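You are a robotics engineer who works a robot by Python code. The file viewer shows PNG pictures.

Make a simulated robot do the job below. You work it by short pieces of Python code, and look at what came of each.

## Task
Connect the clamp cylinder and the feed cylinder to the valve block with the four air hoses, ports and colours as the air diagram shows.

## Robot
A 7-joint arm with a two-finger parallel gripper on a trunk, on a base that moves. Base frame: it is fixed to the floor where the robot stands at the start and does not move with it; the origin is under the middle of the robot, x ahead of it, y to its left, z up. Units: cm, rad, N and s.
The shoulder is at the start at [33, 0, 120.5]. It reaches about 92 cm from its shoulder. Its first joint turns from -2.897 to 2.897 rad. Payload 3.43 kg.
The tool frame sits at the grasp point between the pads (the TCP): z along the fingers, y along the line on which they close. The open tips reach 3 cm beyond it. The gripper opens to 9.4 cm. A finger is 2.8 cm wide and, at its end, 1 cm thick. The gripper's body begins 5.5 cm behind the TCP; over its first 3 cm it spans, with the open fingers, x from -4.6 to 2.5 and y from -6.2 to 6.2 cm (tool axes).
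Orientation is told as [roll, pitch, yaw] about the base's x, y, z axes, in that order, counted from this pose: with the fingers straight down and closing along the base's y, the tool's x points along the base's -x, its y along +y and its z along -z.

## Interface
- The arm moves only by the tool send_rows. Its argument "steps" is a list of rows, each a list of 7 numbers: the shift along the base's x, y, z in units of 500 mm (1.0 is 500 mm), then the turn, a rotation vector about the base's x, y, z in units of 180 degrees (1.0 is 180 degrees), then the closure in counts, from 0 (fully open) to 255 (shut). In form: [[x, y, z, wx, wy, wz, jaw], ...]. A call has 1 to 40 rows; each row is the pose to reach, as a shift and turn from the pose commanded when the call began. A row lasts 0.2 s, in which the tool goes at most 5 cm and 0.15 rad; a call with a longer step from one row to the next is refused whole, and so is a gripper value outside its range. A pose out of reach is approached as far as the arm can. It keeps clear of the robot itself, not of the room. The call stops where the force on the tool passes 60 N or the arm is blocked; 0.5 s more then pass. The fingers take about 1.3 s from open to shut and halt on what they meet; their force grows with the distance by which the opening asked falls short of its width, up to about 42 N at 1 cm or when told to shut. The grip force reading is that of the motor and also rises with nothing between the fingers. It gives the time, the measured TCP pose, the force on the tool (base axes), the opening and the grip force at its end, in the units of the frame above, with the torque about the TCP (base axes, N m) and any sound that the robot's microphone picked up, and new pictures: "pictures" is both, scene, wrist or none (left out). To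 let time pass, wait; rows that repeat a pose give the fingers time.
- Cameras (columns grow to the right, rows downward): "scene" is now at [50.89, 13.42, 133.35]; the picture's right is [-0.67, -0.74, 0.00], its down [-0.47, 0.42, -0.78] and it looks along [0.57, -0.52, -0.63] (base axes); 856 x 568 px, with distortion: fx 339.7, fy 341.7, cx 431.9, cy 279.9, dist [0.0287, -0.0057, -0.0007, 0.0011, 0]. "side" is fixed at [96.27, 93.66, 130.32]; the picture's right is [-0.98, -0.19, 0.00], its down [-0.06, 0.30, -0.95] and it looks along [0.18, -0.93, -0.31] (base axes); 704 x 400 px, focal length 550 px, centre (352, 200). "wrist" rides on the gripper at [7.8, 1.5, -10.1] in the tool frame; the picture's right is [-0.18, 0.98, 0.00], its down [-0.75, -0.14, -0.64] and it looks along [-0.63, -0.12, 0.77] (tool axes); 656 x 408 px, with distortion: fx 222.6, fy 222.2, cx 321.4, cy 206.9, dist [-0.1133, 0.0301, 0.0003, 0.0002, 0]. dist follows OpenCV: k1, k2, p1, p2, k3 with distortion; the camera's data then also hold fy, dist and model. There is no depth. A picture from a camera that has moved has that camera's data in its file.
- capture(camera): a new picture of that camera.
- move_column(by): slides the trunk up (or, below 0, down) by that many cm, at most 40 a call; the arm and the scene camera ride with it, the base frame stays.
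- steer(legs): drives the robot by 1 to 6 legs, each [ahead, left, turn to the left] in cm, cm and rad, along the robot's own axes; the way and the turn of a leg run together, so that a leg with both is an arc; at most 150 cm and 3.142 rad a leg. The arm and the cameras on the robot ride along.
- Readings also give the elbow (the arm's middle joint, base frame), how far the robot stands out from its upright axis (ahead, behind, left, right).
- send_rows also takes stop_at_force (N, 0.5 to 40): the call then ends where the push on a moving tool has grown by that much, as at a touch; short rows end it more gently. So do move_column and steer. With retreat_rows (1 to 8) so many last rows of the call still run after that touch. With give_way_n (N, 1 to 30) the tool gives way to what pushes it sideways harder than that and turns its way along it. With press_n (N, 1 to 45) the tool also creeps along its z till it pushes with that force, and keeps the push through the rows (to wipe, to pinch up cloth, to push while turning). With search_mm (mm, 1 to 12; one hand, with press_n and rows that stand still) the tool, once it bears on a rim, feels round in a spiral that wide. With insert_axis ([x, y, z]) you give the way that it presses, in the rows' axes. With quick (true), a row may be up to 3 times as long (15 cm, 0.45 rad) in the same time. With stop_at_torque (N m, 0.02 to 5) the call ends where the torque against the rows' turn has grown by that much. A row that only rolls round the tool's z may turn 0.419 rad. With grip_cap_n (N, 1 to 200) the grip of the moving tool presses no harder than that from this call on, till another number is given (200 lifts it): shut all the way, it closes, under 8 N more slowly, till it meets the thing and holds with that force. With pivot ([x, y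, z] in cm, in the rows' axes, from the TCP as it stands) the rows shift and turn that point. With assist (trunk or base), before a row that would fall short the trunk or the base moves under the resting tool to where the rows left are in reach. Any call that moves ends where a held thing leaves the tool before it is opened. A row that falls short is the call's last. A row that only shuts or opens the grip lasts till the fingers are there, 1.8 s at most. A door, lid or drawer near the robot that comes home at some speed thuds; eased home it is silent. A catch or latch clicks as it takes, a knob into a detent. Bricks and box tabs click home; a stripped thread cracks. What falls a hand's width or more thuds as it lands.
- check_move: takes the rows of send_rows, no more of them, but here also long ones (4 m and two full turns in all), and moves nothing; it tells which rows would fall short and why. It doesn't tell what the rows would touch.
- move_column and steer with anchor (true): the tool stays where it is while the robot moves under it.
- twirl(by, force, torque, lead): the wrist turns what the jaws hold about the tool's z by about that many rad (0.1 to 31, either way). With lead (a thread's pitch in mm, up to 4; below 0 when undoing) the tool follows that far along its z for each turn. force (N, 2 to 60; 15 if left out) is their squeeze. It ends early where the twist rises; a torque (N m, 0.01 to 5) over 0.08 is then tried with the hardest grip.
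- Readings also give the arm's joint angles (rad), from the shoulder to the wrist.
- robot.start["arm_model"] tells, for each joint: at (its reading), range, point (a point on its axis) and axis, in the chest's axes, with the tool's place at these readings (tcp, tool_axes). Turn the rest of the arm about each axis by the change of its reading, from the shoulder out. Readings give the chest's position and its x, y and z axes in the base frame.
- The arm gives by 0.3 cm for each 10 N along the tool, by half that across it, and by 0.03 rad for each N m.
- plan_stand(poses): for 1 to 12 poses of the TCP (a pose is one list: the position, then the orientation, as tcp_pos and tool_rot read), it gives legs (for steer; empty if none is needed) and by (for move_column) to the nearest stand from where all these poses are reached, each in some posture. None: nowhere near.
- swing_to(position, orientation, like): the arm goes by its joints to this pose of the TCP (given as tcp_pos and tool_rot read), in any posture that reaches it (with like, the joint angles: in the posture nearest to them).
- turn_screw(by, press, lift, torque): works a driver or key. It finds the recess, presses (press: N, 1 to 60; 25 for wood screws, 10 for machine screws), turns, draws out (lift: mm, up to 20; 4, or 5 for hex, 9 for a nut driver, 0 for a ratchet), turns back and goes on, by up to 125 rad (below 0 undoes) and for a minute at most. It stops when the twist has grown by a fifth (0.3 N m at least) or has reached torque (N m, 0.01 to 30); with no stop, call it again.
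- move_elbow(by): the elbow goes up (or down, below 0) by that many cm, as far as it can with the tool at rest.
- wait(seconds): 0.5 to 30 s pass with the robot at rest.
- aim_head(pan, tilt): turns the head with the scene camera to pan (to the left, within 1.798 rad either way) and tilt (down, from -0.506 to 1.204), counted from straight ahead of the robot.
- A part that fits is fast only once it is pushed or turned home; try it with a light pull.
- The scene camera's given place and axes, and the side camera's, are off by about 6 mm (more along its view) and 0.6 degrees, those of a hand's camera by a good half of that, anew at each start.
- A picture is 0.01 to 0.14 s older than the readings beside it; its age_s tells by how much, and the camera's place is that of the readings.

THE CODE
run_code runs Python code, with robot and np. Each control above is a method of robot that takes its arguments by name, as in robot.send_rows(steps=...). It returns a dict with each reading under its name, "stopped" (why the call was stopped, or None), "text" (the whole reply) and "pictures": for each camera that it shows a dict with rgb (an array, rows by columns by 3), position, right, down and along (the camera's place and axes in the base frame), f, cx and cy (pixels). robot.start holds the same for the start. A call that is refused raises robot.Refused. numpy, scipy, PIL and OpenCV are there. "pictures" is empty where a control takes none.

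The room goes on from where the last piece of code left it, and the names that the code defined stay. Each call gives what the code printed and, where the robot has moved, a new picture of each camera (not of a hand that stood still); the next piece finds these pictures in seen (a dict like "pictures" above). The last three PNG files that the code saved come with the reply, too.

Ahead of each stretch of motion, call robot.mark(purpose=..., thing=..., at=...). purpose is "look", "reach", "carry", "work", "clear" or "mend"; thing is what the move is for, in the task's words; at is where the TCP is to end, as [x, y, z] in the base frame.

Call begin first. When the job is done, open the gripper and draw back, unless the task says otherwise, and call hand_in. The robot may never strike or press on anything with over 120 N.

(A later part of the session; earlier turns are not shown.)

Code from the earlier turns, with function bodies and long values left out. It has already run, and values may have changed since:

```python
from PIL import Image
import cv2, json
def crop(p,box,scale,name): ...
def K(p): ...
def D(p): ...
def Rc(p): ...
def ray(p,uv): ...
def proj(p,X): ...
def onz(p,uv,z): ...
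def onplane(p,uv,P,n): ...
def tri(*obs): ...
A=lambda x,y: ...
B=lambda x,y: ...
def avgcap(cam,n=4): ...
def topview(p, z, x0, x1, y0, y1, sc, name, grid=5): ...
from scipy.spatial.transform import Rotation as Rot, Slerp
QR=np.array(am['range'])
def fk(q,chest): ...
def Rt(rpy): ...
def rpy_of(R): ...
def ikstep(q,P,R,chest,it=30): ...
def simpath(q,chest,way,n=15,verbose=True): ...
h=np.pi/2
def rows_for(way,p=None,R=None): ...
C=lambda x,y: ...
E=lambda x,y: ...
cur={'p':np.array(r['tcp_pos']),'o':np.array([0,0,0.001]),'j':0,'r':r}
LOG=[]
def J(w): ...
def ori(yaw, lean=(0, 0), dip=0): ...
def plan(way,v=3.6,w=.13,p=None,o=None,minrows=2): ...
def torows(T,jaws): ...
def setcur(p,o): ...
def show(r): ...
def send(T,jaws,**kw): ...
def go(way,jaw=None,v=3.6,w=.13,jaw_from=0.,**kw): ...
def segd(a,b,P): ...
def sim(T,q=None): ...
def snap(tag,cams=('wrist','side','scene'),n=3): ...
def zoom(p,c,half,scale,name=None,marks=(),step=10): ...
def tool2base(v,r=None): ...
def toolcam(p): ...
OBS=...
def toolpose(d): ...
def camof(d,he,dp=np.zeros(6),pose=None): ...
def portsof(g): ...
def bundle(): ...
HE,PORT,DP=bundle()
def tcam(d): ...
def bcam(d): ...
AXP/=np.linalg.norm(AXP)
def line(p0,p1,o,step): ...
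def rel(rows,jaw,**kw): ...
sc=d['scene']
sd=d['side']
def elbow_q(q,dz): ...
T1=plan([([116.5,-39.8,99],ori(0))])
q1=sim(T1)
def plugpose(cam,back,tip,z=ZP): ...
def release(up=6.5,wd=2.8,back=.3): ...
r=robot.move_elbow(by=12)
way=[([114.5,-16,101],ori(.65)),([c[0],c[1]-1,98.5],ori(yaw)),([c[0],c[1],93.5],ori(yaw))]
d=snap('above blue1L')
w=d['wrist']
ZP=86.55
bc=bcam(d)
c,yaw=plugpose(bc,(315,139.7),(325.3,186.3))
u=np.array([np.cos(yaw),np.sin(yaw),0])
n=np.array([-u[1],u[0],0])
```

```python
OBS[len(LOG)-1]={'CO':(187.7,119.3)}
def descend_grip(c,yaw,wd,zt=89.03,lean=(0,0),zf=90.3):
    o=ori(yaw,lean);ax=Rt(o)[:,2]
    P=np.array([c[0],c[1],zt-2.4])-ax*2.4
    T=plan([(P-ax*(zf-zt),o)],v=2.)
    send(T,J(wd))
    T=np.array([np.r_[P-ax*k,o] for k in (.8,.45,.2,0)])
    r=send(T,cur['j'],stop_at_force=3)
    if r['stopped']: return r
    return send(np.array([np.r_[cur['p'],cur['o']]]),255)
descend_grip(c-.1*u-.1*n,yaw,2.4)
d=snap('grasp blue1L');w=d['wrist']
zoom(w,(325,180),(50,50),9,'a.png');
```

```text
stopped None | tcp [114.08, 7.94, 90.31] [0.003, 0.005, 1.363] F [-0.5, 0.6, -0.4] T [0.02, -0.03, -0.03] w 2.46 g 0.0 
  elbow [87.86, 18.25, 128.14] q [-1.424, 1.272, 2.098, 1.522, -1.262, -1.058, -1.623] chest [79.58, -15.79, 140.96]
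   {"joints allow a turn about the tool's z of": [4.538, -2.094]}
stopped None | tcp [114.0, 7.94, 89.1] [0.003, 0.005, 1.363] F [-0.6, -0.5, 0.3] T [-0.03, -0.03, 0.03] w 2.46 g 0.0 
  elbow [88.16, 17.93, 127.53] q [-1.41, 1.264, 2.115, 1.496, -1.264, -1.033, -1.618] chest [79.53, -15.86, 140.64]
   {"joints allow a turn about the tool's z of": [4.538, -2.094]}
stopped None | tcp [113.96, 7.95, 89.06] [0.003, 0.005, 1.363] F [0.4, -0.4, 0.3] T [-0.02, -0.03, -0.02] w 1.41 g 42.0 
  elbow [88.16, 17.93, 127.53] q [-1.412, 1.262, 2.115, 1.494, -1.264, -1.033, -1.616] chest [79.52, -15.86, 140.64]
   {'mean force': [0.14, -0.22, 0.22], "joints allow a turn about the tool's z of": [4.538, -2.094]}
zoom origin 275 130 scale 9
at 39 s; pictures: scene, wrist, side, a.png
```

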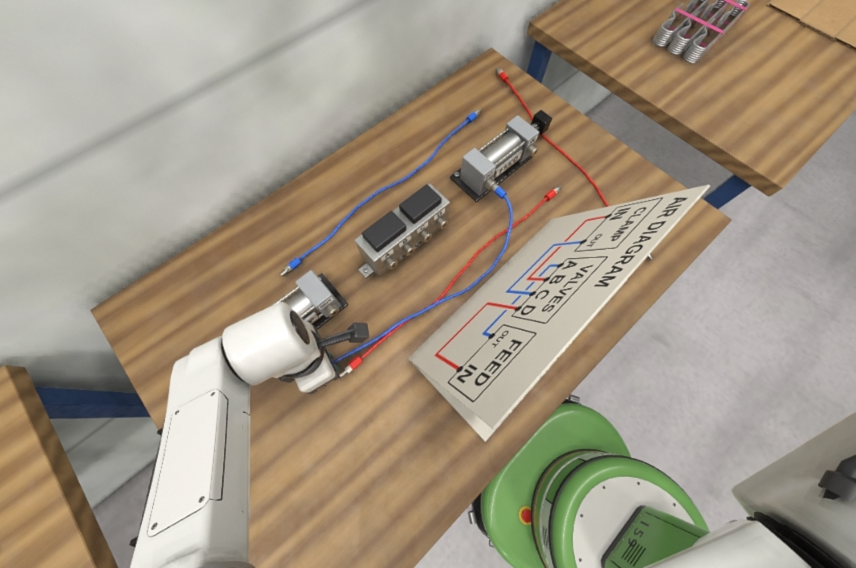

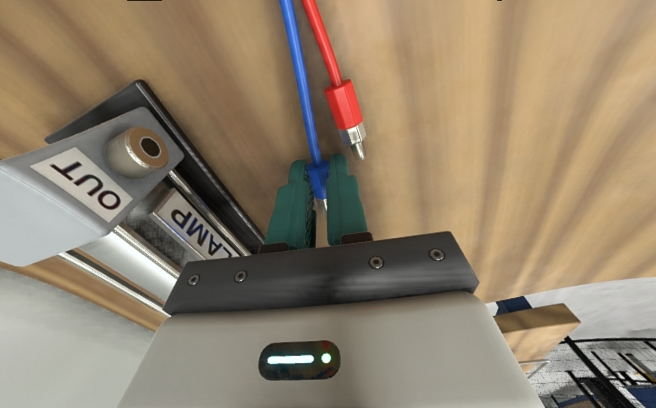

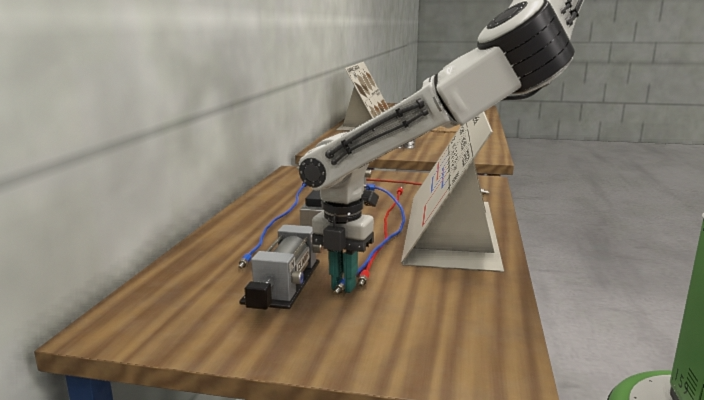

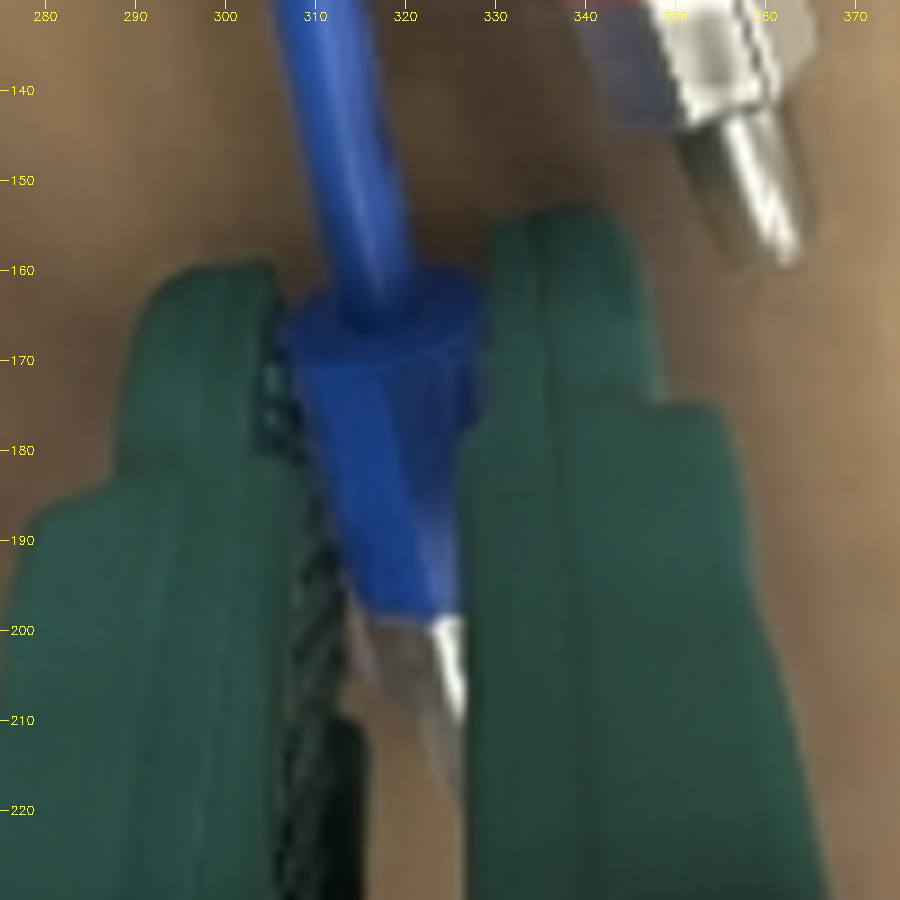

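```python
OFFS=np.array([-2.0,0.13,2.44])
def pre(k,back=2.6,dy=.45): return PORT[k]+OFFS-AXP*back+[0,dy,0]
robot.mark(purpose="carry",thing="blue air hose, second plug, to valve port A",at=[float(x) for x in PORT['A']+OFFS])
way=[([113.8,7.2,92.8],ori(1.25)),([112.8,-1.5,96],ori(.5)),([113.6,-10,94.5],ori(.08)),(pre('A'),ori(-.0144))]
sim(plan(way,v=2.5))
go(way,v=2.5)
d=snap('pre A');w=d['wrist']
zoom(w,(345,205),(70,45),8,'a.png',[proj(bcam(d),[PORT['A'],PORT['B'],PORT['CO']])]);
zoom(d['side'],(348,220),(30,30),14,'b.png');
```

```text
rows 15 dist to card upper/fore/hand/finger/cam [23.   20.45 14.47 10.06 10.45] elbow [101.27  12.61 130.33] q [-1.    1.35  2.17  1.8  -1.17 -1.07 -0.96] err 0.000
stopped None | tcp [114.64, -12.38, 92.69] [0.004, 0.006, -0.014] F [0.2, 0.0, 0.2] T [0.02, 0.0, 0.0] w 1.41 g 41.9 
  elbow [101.22, 12.63, 130.21] q [-1.005, 1.335, 2.164, 1.798, -1.164, -1.079, -0.955] chest [79.63, -15.82, 140.87]
   {"joints allow a turn about the tool's z of": [4.189, -3.142]}
zoom origin 275 160 scale 8
zoom origin 318 190 scale 14
at 42 s; pictures: scene, wrist, side, a.png, b.png
```

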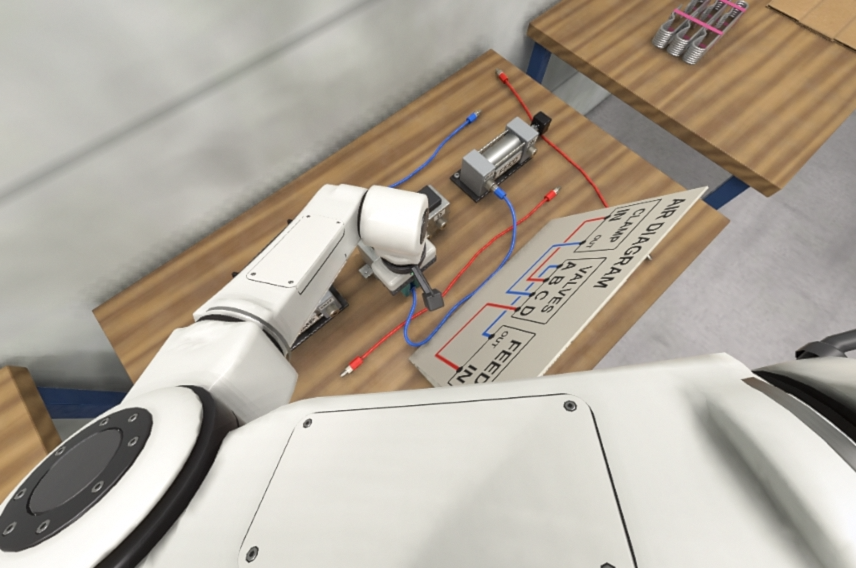

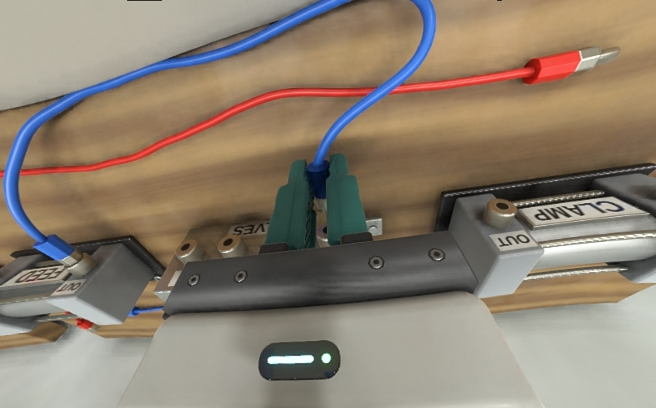

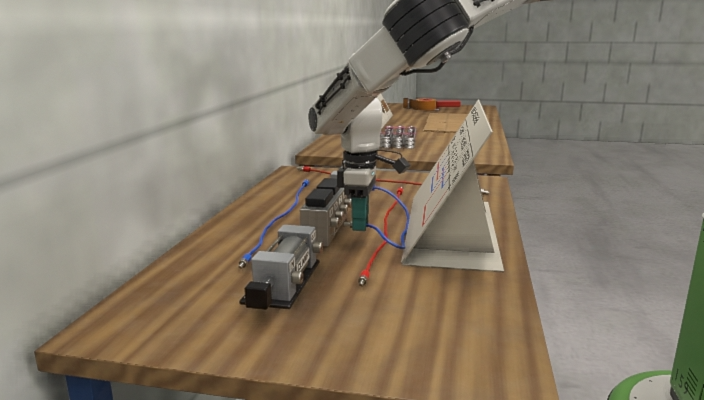

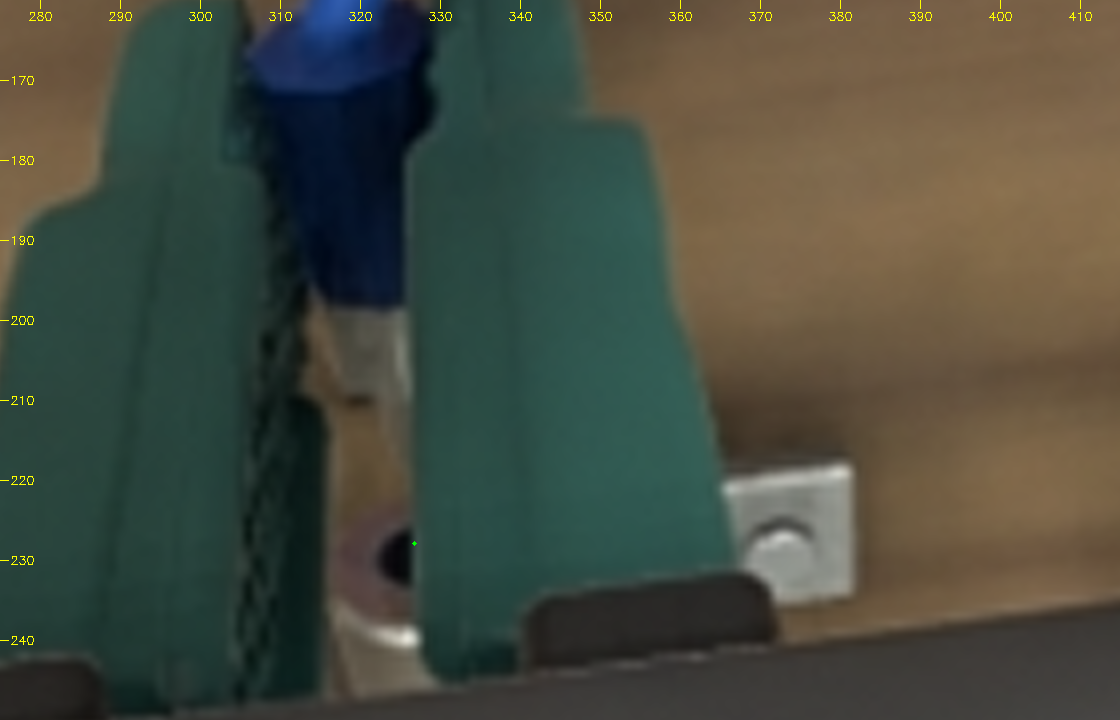

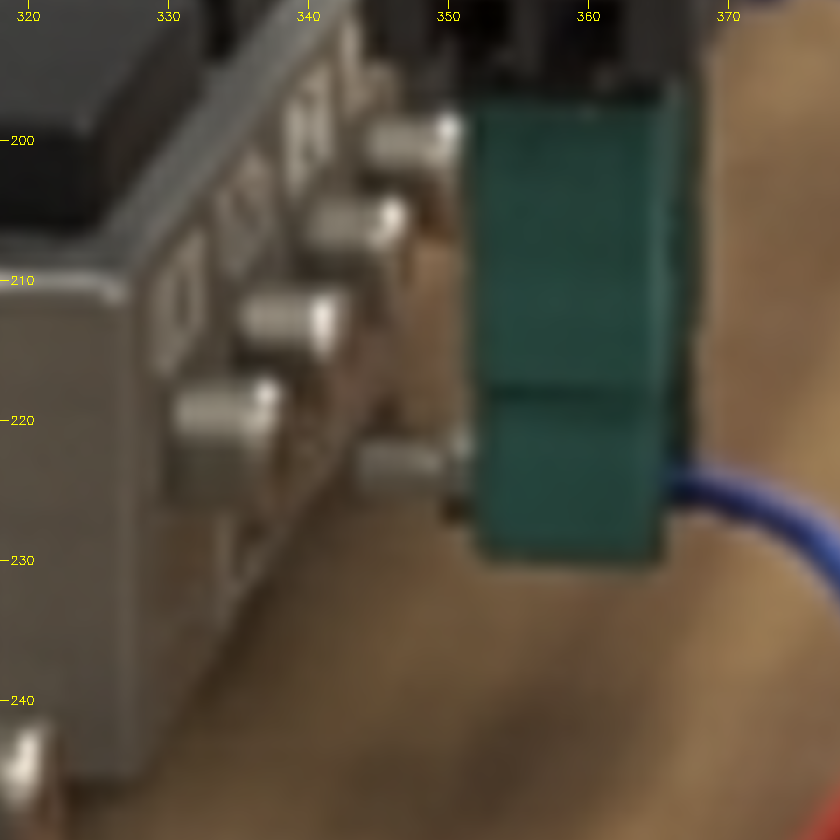

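```python
def blob(p,uv,R=9,show=False):
    # centre of the dark hole near uv
    g=cv2.resize(p['rgb'][int(uv[1])-R:int(uv[1])+R+1,int(uv[0])-R:int(uv[0])+R+1].astype('f4').mean(2),None,fx=6,fy=6,interpolation=cv2.INTER_CUBIC)
    c0=(np.array(uv)-[int(uv[0])-R,int(uv[1])-R]+.5)*6-.5
    yy,xx=np.mgrid[:g.shape[0],:g.shape[1]];rr=np.hypot(xx-c0[0],yy-c0[1])
    gs=cv2.GaussianBlur(g,(0,0),4);k=np.argmin(np.where(rr<20,gs,999));y,x=divmod(k,g.shape[1])
    lo=gs[y,x];hi=np.median(g[(rr>25)&(rr<50)]);m=(g<(lo+hi)/2).astype('u1')
    n,lab=cv2.connectedComponents(m);mk=lab==lab[y,x]
    c=(np.array([xx[mk].mean(),yy[mk].mean()])+.5)/6-.5+[int(uv[0])-R,int(uv[1])-R]
    return c,mk.sum()/36
bc=bcam(d);ims=[];ob={}
for k in('C','D','CO'):
    uv=proj(bc,PORT[k]);c,a=blob(w,uv);print(k,uv,c,a);ob[k]=tuple(c);ims.append(zoom(w,uv,16,10,marks=[c]))
Image.fromarray(np.hstack(ims)).save('a.png')
ob['A']=(327.6,229.4);OBS[len(LOG)-1]=ob
HE,PORT,DP=bundle();print(PORT)
def intool(k,i=-1):
    i=i%len(LOG);p,R=toolpose(LOG[i]);R=Rot.from_rotvec(DP[i][3:]).as_matrix()@R;p=p+DP[i][:3];v=R.T@(PORT[k]-p);print(k,'in tool',v,'tcp',p);return v
intool('FO',3);intool('A');
```

```text
C [225.92 240.47] [227.66 241.75] 47.166666666666664
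zoom origin 210 224 scale 10
D [182.92 245.6 ] [185.02 246.62] 39.94444444444444
zoom origin 167 230 scale 10
CO [504.66 203.21] [501.88 205.56] 48.27777777777778
zoom origin 489 187 scale 10
cost 5.9 he [0.2862, 0.1207, -0.1577, 0.0042, -0.0022, 0.0041] line [119.1501, -0.0194, 90.3023] sd [0.04 0.   0.19] plug [114.95 -26.59 115.03 -24.4   87.31]
{'CI': array([119.81,  14.12,  90.3 ]), 'CO': array([119.56,   1.09,  90.3 ]), 'A': array([119.29, -12.83,  90.3 ]), 'B': array([119.2 , -17.25,  90.3 ]), 'C': array([119.12, -21.66,  90.3 ]), 'D': array([119.03, -26.07,  90.3 ]), 'FO': array([118.76, -40.01,  90.3 ]), 'FI': array([118.51, -53.04,  90.3 ])}
FO in tool [-4.54 -0.52  2.28] tcp [114.24 -39.41  92.6 ]
A in tool [-4.73 -0.37  2.33] tcp [114.58 -12.4   92.66]
at 42 s; pictures: a.png
```

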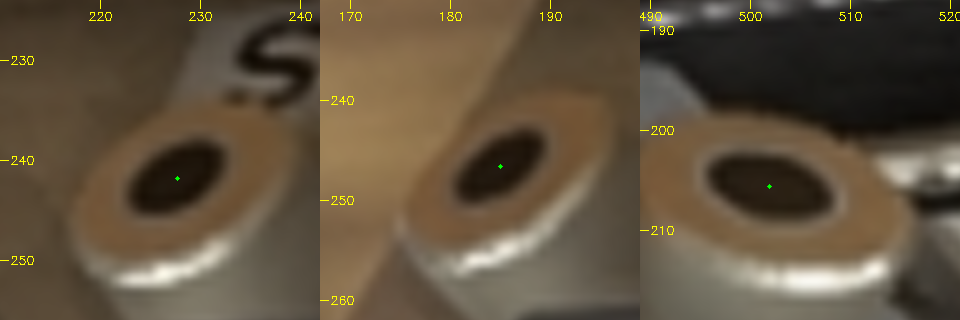

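```python
PYAW=-0.018;AXP=np.array([np.cos(PYAW),np.sin(PYAW),0]);NY=np.array([-AXP[1],AXP[0],0])
def insert(v,dz,name,thing):
    # v: port's mouth in the tool frame
    gap=-v[0]-2.0   # travel to home
    p0=cur['p'].copy();o=ori(PYAW);home=p0+AXP*gap+NY*v[1]+[0,0,dz]
    robot.mark(purpose="work",thing=thing+", push plug into "+name,at=[float(x) for x in home])
    lat=NY*v[1]+[0,0,dz];p1=home-AXP*1.85
    T=[np.r_[p0+(p1-p0-lat)*.3+lat*.6,o],np.r_[p0+(p1-p0-lat)*.65+lat*.95,o],np.r_[p1,o]]+line(p1,home-AXP*.45,o,.25)
    x0=np.array(cur['r']['tcp_pos'])
    r=send(np.array(T),255,stop_at_force=8)
    went=(np.array(r['tcp_pos'])-x0)@AXP;print('left to go %.2f'%(gap-went))
    if gap-went>.85: print('NOT IN');return False
    r=send(np.array([np.r_[cur['p'],cur['o']]]*5),255,press_n=22,insert_axis=[float(x) for x in AXP])
    print('left to go %.2f'%(gap-(np.array(r['tcp_pos'])-x0)@AXP))
    if 'heard' not in r: print('NO SNAP');return False
    return pull(thing,name)
def pull(thing,name):
    r=cur['r'];xh=np.array(r['tcp_pos']);F=-np.array(r['ft_force'])@AXP;b=(F+6)/23.5
    r=rel([-AXP*b*.5,-AXP*b*.85,-AXP*b],255)
    print('pull %.1f N, moved %.2f'%(np.array(r['ft_force'])@AXP,(np.array(r['tcp_pos'])-xh)@AXP))
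    cur['p']=cur['p']-np.array(r['ft_force'])/25
    return True
insert(intool('A'),.08,'valve port A','blue air hose')
d=snap('home A');w=d['wrist']
zoom(w,(325,200),(40,40),8,'a.png');
```

```text
A in tool [-4.73 -0.37  2.33] tcp [114.58 -12.4   92.66]
stopped None | tcp [116.59, -12.79, 92.77] [0.003, 0.009, -0.017] F [-5.0, 0.1, 2.3] T [0.02, 0.06, -0.05] w 1.41 g 41.2 
  elbow [102.07, 11.38, 130.27] q [-0.97, 1.326, 2.135, 1.731, -1.203, -1.087, -0.909] chest [79.6, -15.82, 140.87]
   {"joints allow a turn about the tool's z of": [4.014, -3.142]}
left to go 0.77
stopped None | tcp [117.2, -12.7, 92.76] [0.005, 0.019, -0.013] F [-14.8, 0.5, 2.9] T [0.05, 0.2, -0.01] w 1.41 g 42.4 
  elbow [102.41, 11.43, 129.8] q [-0.958, 1.321, 2.122, 1.703, -1.223, -1.094, -0.883] chest [79.47, -15.86, 140.85]
   {'mean force': [-12.47, 0.73, 2.89], "joints allow a turn about the tool's z of": [4.014, -3.142], 'heard': 'snap'}
left to go 0.16
stopped None | tcp [117.16, -12.7, 92.71] [0.004, 0.002, -0.016] F [6.5, -0.1, -1.0] T [0.02, -0.1, -0.06] w 1.41 g 41.9 
  elbow [102.16, 11.61, 130.05] q [-0.967, 1.321, 2.124, 1.719, -1.199, -1.087, -0.901] chest [79.65, -15.87, 140.94]
   {"joints allow a turn about the tool's z of": [4.014, -3.142]}
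pull 6.5 N, moved -0.04
zoom origin 285 160 scale 8
at 46 s; pictures: scene, wrist, side, a.png
```

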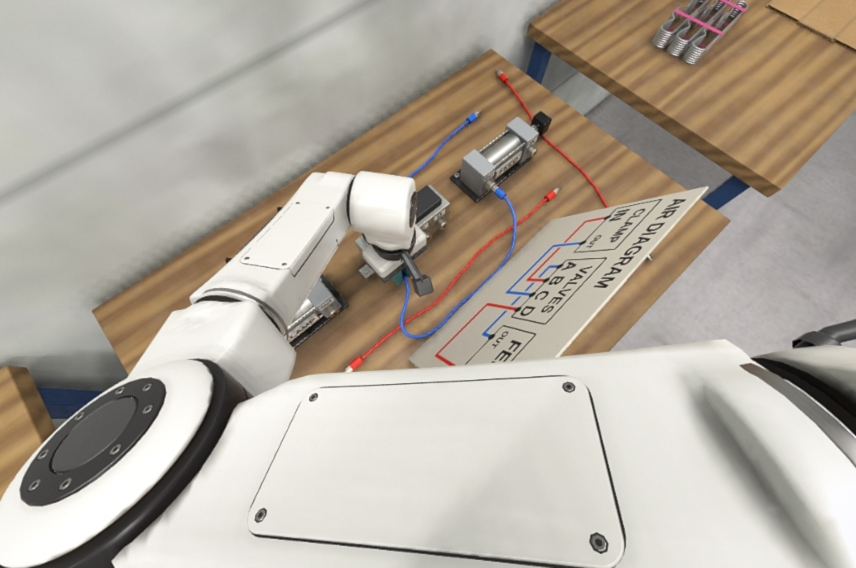

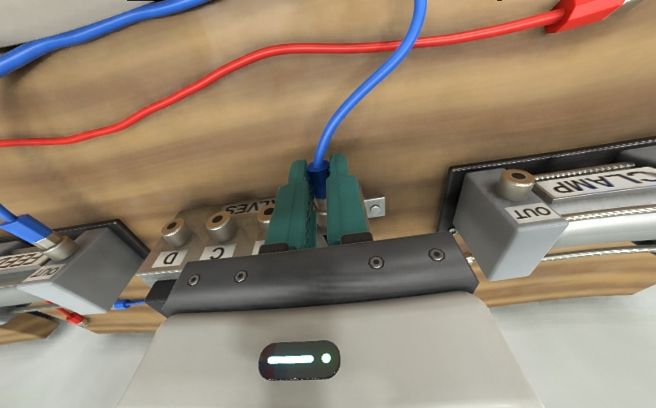

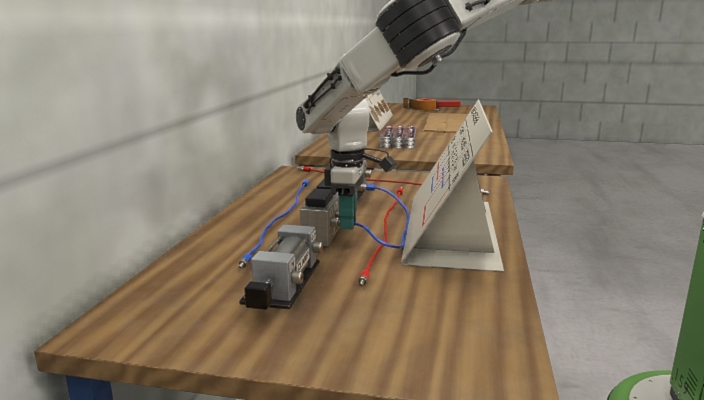

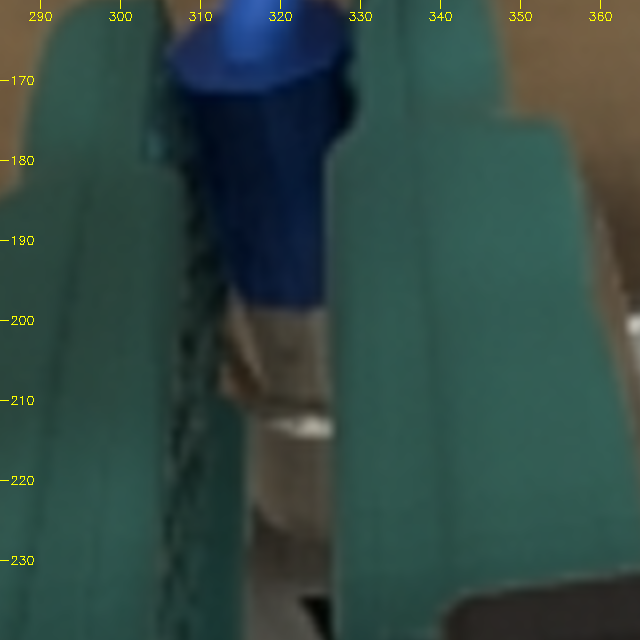

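```python
def letgo(thing,wd=2.8):
    robot.mark(purpose="clear",thing=thing,at=[float(x) for x in cur['p']+[-.5,0,4]])
    send(np.array([np.r_[cur['p'],cur['o']]]),J(wd))
letgo('blue air hose at valve port A')
c,yaw=np.array([111.1,4.1,86.6]),1.547
robot.mark(purpose="reach",thing="red air hose, first plug",at=[111.1,4.1,89])
p=cur['p']
way=[(p+[-.3,.1,3.8],ori(0)),([113.2,-4,97.5],ori(.85)),([c[0],c[1],93],ori(yaw))]
sim(plan(way))
go(way)
d=snap('above red1L');w=d['wrist']
zoom(w,(325,150),(50,50),9,'a.png');
```

```text
stopped None | tcp [117.21, -12.73, 92.83] [0.004, 0.0, -0.018] F [0.0, 0.6, 0.3] T [0.01, -0.01, 0.0] w 2.87 g 0.1 
  elbow [102.05, 11.46, 129.83] q [-0.967, 1.319, 2.124, 1.717, -1.199, -1.087, -0.897] chest [79.6, -15.86, 140.96]
   {'mean force': [0.02, -0.04, -0.24], "joints allow a turn about the tool's z of": [4.014, -3.142]}
rows 15 dist to card upper/fore/hand/finger/cam [23.34 18.95 14.27 10.41 12.84] elbow [ 85.27  18.69 128.13] q [-1.5   1.27  2.07  1.74 -1.15 -1.16 -1.96] err 0.000
stopped None | tcp [111.3, 3.96, 93.11] [0.0, 0.01, 1.543] F [-0.2, 0.2, -0.5] T [-0.02, -0.01, -0.02] w 2.87 g 0.0 
  elbow [85.16, 18.95, 128.17] q [-1.499, 1.267, 2.072, 1.738, -1.162, -1.154, -1.944] chest [79.6, -15.85, 140.96]
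   {"joints allow a turn about the tool's z of": [1.745, -2.094]}
zoom origin 275 100 scale 9
at 51 s; pictures: scene, wrist, side, a.png
```

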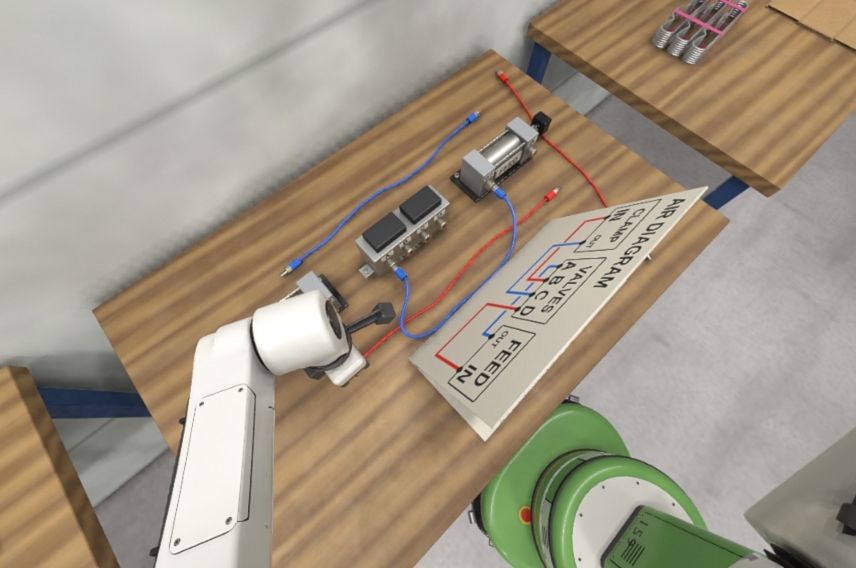

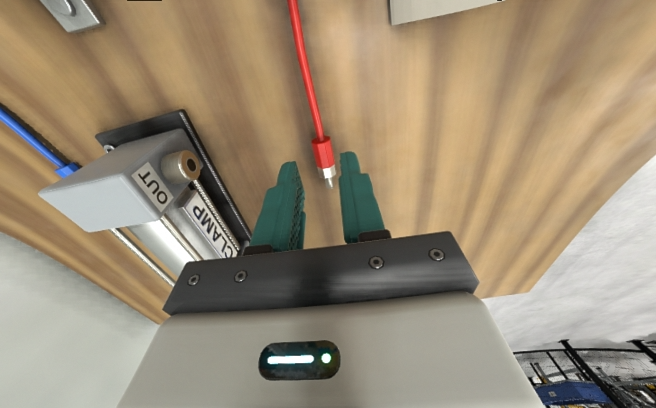

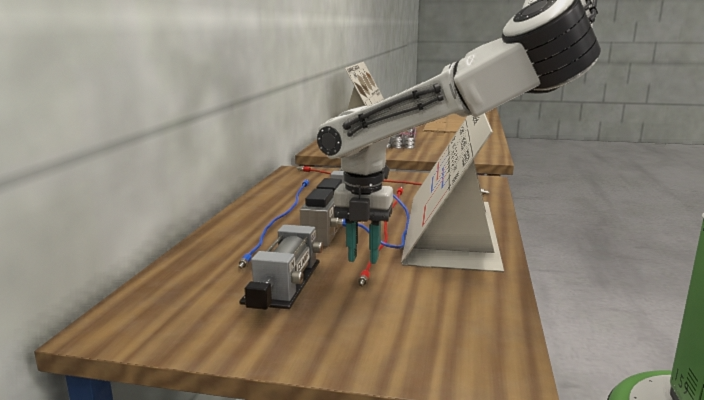

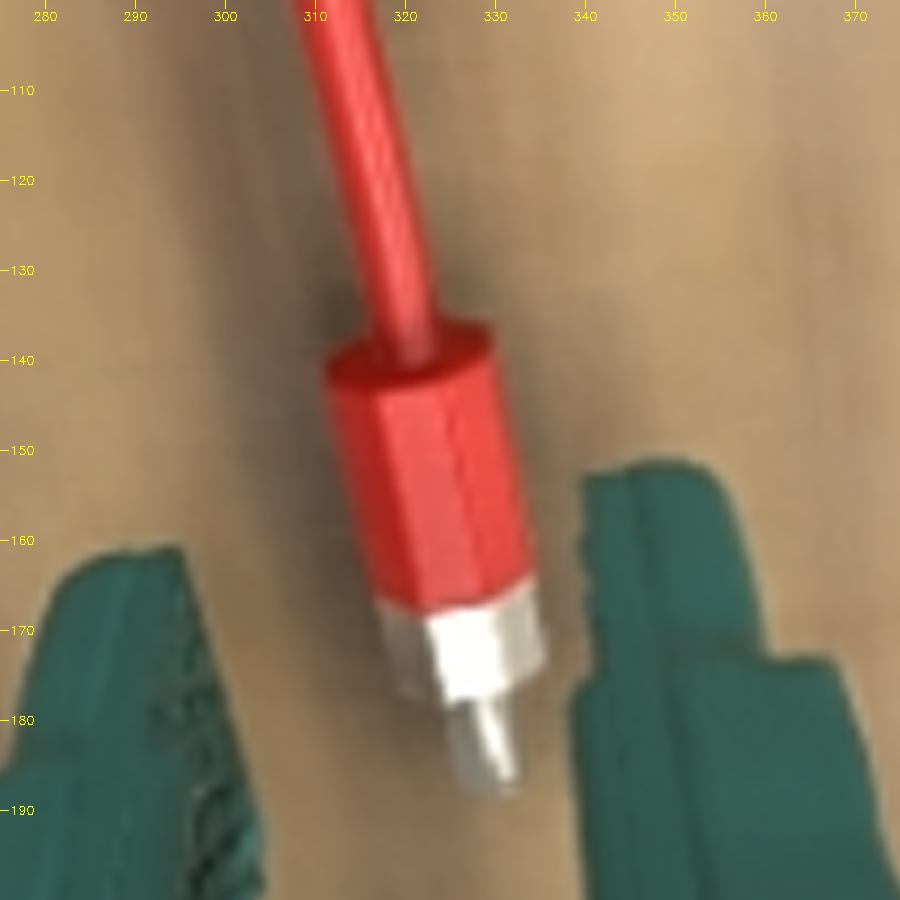

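```python
c,yaw=plugpose(bcam(d),(320.3,139.3),(330.2,188),z=86.65)
cc,a=blob(w,proj(bcam(d),PORT['CO']),7);print(cc,proj(bcam(d),PORT['CO']));OBS[len(LOG)-1]={'CO':tuple(cc)}
r=descend_grip(c,yaw,2.8)
g=snap('grasp red1L');
im1=zoom(g['wrist'],(325,190),(40,40),8)
if 1.2<r['gripper_width']<1.55:
    robot.mark(purpose="carry",thing="red air hose, first plug, to CLAMP IN",at=[float(x) for x in PORT['CI']+OFFS])
    way=[([111.2,6,91.6],ori(1.45)),([112.3,13.5,93.2],ori(.65)),(pre('CI'),ori(PYAW))]
    sim(plan(way,v=2.5));go(way,v=2.5)
    d=snap('pre CI');w=d['wrist']
    Image.fromarray(np.hstack([im1,zoom(w,(325,205),(40,40),8,marks=[proj(bcam(d),PORT['CI'])])])).save('a.png')
    zoom(d['side'],(312,280),(30,30),14,'b.png');
```

```text
centre [111.11   3.93  86.65] yaw 1.543 len 4.73
[191.01 164.5 ] [193.7  165.67]
stopped None | tcp [111.1, 3.84, 90.12] [0.001, 0.01, 1.543] F [-0.4, 0.3, -0.2] T [-0.04, -0.01, 0.02] w 2.87 g 0.0 
  elbow [84.99, 17.74, 126.13] q [-1.492, 1.218, 2.094, 1.682, -1.127, -1.126, -1.927] chest [79.61, -16.01, 140.87]
   {"joints allow a turn about the tool's z of": [2.443, -2.094]}
stopped None | tcp [111.17, 3.99, 89.02] [0.0, 0.01, 1.543] F [-0.1, 0.2, 0.1] T [-0.05, -0.01, -0.01] w 2.86 g 0.0 
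  elbow [85.34, 17.37, 125.49] q [-1.487, 1.196, 2.103, 1.649, -1.114, -1.11, -1.913] chest [79.61, -16.01, 140.87]
   {"joints allow a turn about the tool's z of": [2.793, -3.316]}
stopped None | tcp [111.2, 4.01, 89.02] [0.0, 0.008, 1.541] F [0.6, -0.2, 1.5] T [0.02, -0.05, -0.03] w 1.35 g 41.9 
  elbow [85.35, 17.61, 125.81] q [-1.487, 1.196, 2.103, 1.649, -1.114, -1.11, -1.913] chest [79.61, -16.02, 140.87]
   {'mean force': [0.4, -0.2, 1.02], "joints allow a turn about the tool's z of": [2.793, -3.316]}
zoom origin 285 150 scale 8
rows 15 dist to card upper/fore/hand/finger/cam [22.61 17.99 13.27 10.46 11.35] elbow [ 88.07  19.07 131.53] q [-1.42  1.37  2.13  1.39 -1.45 -1.   -0.04] err 0.000
stopped None | tcp [115.16, 14.66, 92.71] [-0.001, 0.0, -0.017] F [0.0, -0.1, 0.1] T [-0.03, 0.01, 0.01] w 1.35 g 42.2 
  elbow [87.63, 19.0, 130.98] q [-1.422, 1.358, 2.115, 1.382, -1.44, -1.004, -0.038] chest [79.49, -15.9, 141.08]
   {"joints allow a turn about the tool's z of": [2.967, -2.967]}
zoom origin 285 165 scale 8
zoom origin 282 250 scale 14
at 58 s; pictures: scene, wrist, side, a.png, b.png
```

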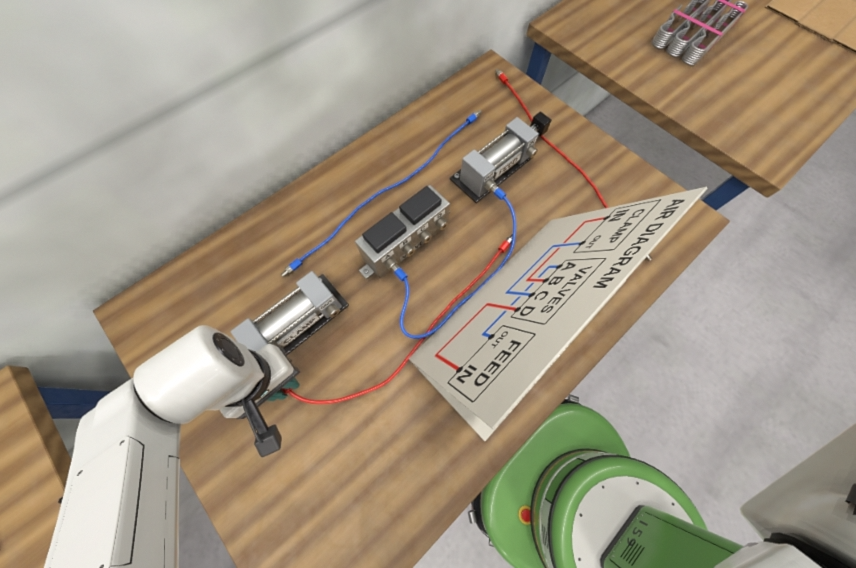

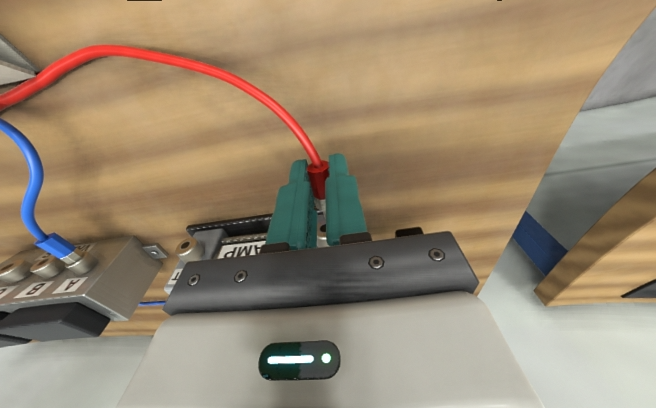

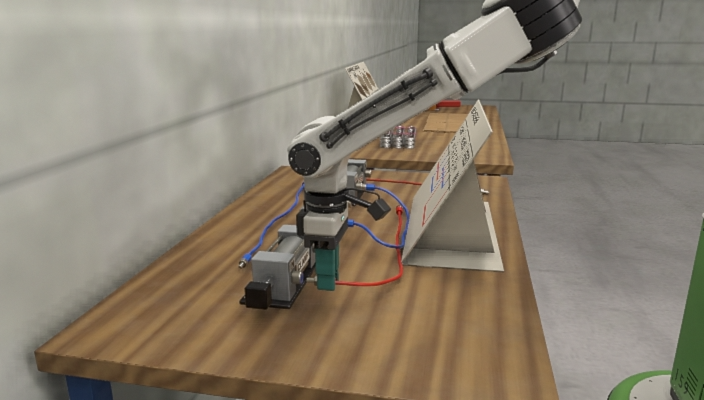

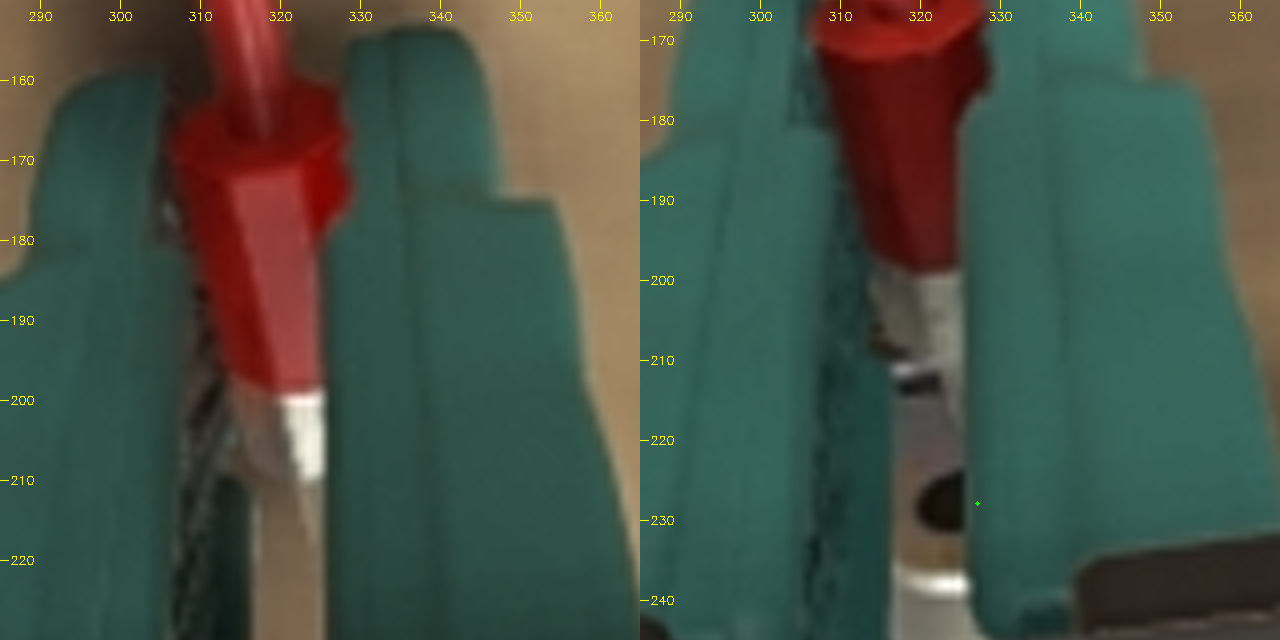

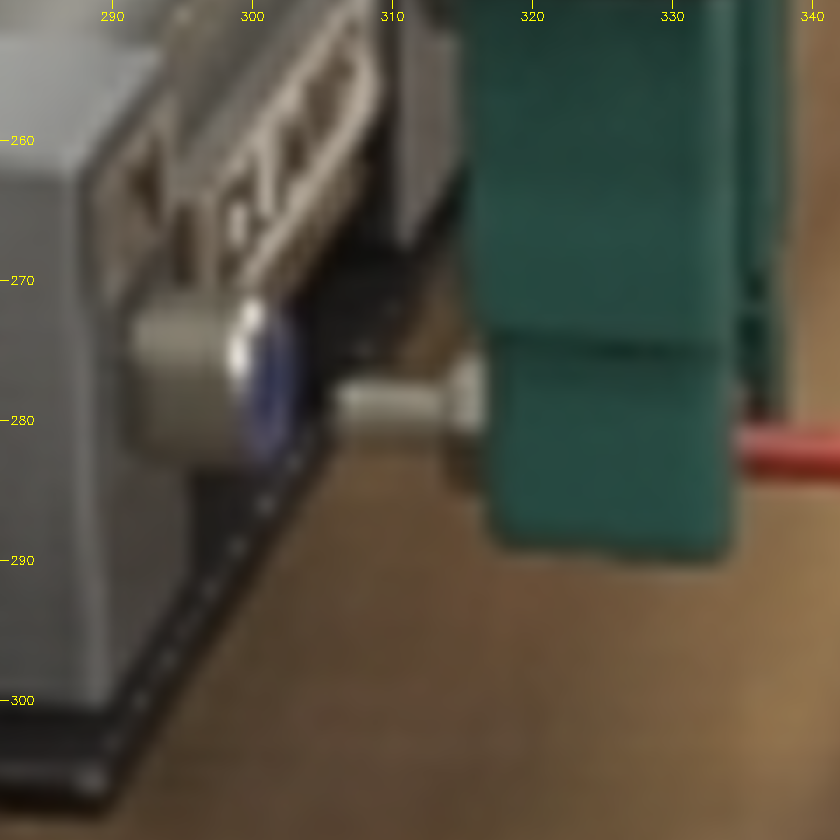

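```python
cc,a=blob(w,proj(bcam(d),PORT['CO']),8);print(cc,proj(bcam(d),PORT['CO']))
OBS[len(LOG)-1]={'CO':tuple(cc),'CI':(324.9,227.6)}
HE,PORT,DP=bundle();print(PORT)
def sidecheck(k,i,drow):
    v=intool(k,i);p,R=toolpose(LOG[i]);sdc=LOG[i]['side']
    a=proj(sdc,p+R@v);b=proj(sdc,p+R@[-3.0,0,v[2]]);b2=proj(sdc,p+R@[-3.0,0,v[2]+1])
    dz=(drow-(b-a)[1])/(b2-b)[1];print('   expected rows %.2f; nipple lower by %.2f; plug axis z %.2f'%((b-a)[1],dz,v[2]+dz))
sidecheck('FO',3,.9);iA=[i for i,l in enumerate(LOG) if l['tag']=='pre A'][0];sidecheck('A',iA,1.8);sidecheck('CI',-1,1.9)
```

```text
[184.78 244.78] [186.71 245.11]
cost 8.5 he [0.26, 0.12, -0.2019, 0.0038, -0.0025, 0.0034] line [119.1506, -0.0191, 90.3831] sd [0.04 0.   0.18] plug [114.97 -26.6  115.04 -24.42  87.38]
{'CI': array([119.8 ,  14.02,  90.38]), 'CO': array([119.55,   1.04,  90.38]), 'A': array([119.29, -12.86,  90.38]), 'B': array([119.2 , -17.26,  90.38]), 'C': array([119.12, -21.67,  90.38]), 'D': array([119.03, -26.08,  90.38]), 'FO': array([118.77, -39.98,  90.38]), 'FI': array([118.52, -52.96,  90.38])}
FO in tool [-4.54 -0.51  2.2 ] tcp [114.24 -39.4   92.6 ]
   expected rows 0.88; nipple lower by 0.00; plug axis z 2.21
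A in tool [-4.73 -0.35  2.26] tcp [114.57 -12.44  92.66]
   expected rows 1.10; nipple lower by 0.16; plug axis z 2.41
CI in tool [-4.55 -0.55  2.31] tcp [115.26  14.65  92.69]
   expected rows 2.29; nipple lower by -0.07; plug axis z 2.23
at 58 s; pictures: none, as the robot has not moved
```

```python
v=intool('CI');v[0]+=.12
insert(v,-.03,'CLAMP IN','red air hose')
d=snap('home CI');w=d['wrist']
zoom(w,(325,200),(40,40),8,'a.png');
topview(d['scene'],86.6,98,128,-58,12,18,'b.png');
zoom(d['side'],(385,225),(50,50),9,'c.png');
```

```text
CI in tool [-4.55 -0.55  2.31] tcp [115.26  14.65  92.69]
stopped None | tcp [117.12, 14.12, 92.79] [-0.002, 0.003, -0.017] F [-4.5, 0.1, 1.6] T [0.03, 0.04, 0.02] w 1.35 g 42.0 
  elbow [89.72, 18.44, 131.55] q [-1.368, 1.356, 2.112, 1.339, -1.464, -1.007, -0.042] chest [79.46, -15.9, 141.11]
   {"joints allow a turn about the tool's z of": [2.967, -2.967]}
left to go 0.46
stopped None | tcp [117.77, 14.16, 92.87] [-0.002, 0.014, -0.017] F [-14.5, -0.3, 4.0] T [-0.02, 0.2, -0.03] w 1.35 g 42.2 
  elbow [90.71, 18.26, 131.27] q [-1.347, 1.351, 2.101, 1.311, -1.475, -1.021, -0.031] chest [79.48, -15.87, 141.15]
   {'mean force': [-12.28, -0.82, 3.48], "joints allow a turn about the tool's z of": [2.967, -2.967], 'heard': 'snap'}
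left to go -0.19
stopped None | tcp [117.72, 14.15, 92.83] [0.0, -0.004, -0.017] F [7.1, 0.2, -0.6] T [-0.01, -0.07, 0.01] w 1.35 g 42.3 
  elbow [90.03, 18.59, 131.07] q [-1.361, 1.351, 2.101, 1.328, -1.461, -1.005, -0.04] chest [79.55, -15.94, 140.99]
   {"joints allow a turn about the tool's z of": [2.967, -2.967]}
pull 7.1 N, moved -0.05
zoom origin 285 160 scale 8
zoom origin 335 175 scale 9
at 62 s; pictures: scene, wrist, side, a.png, b.png, c.png
```

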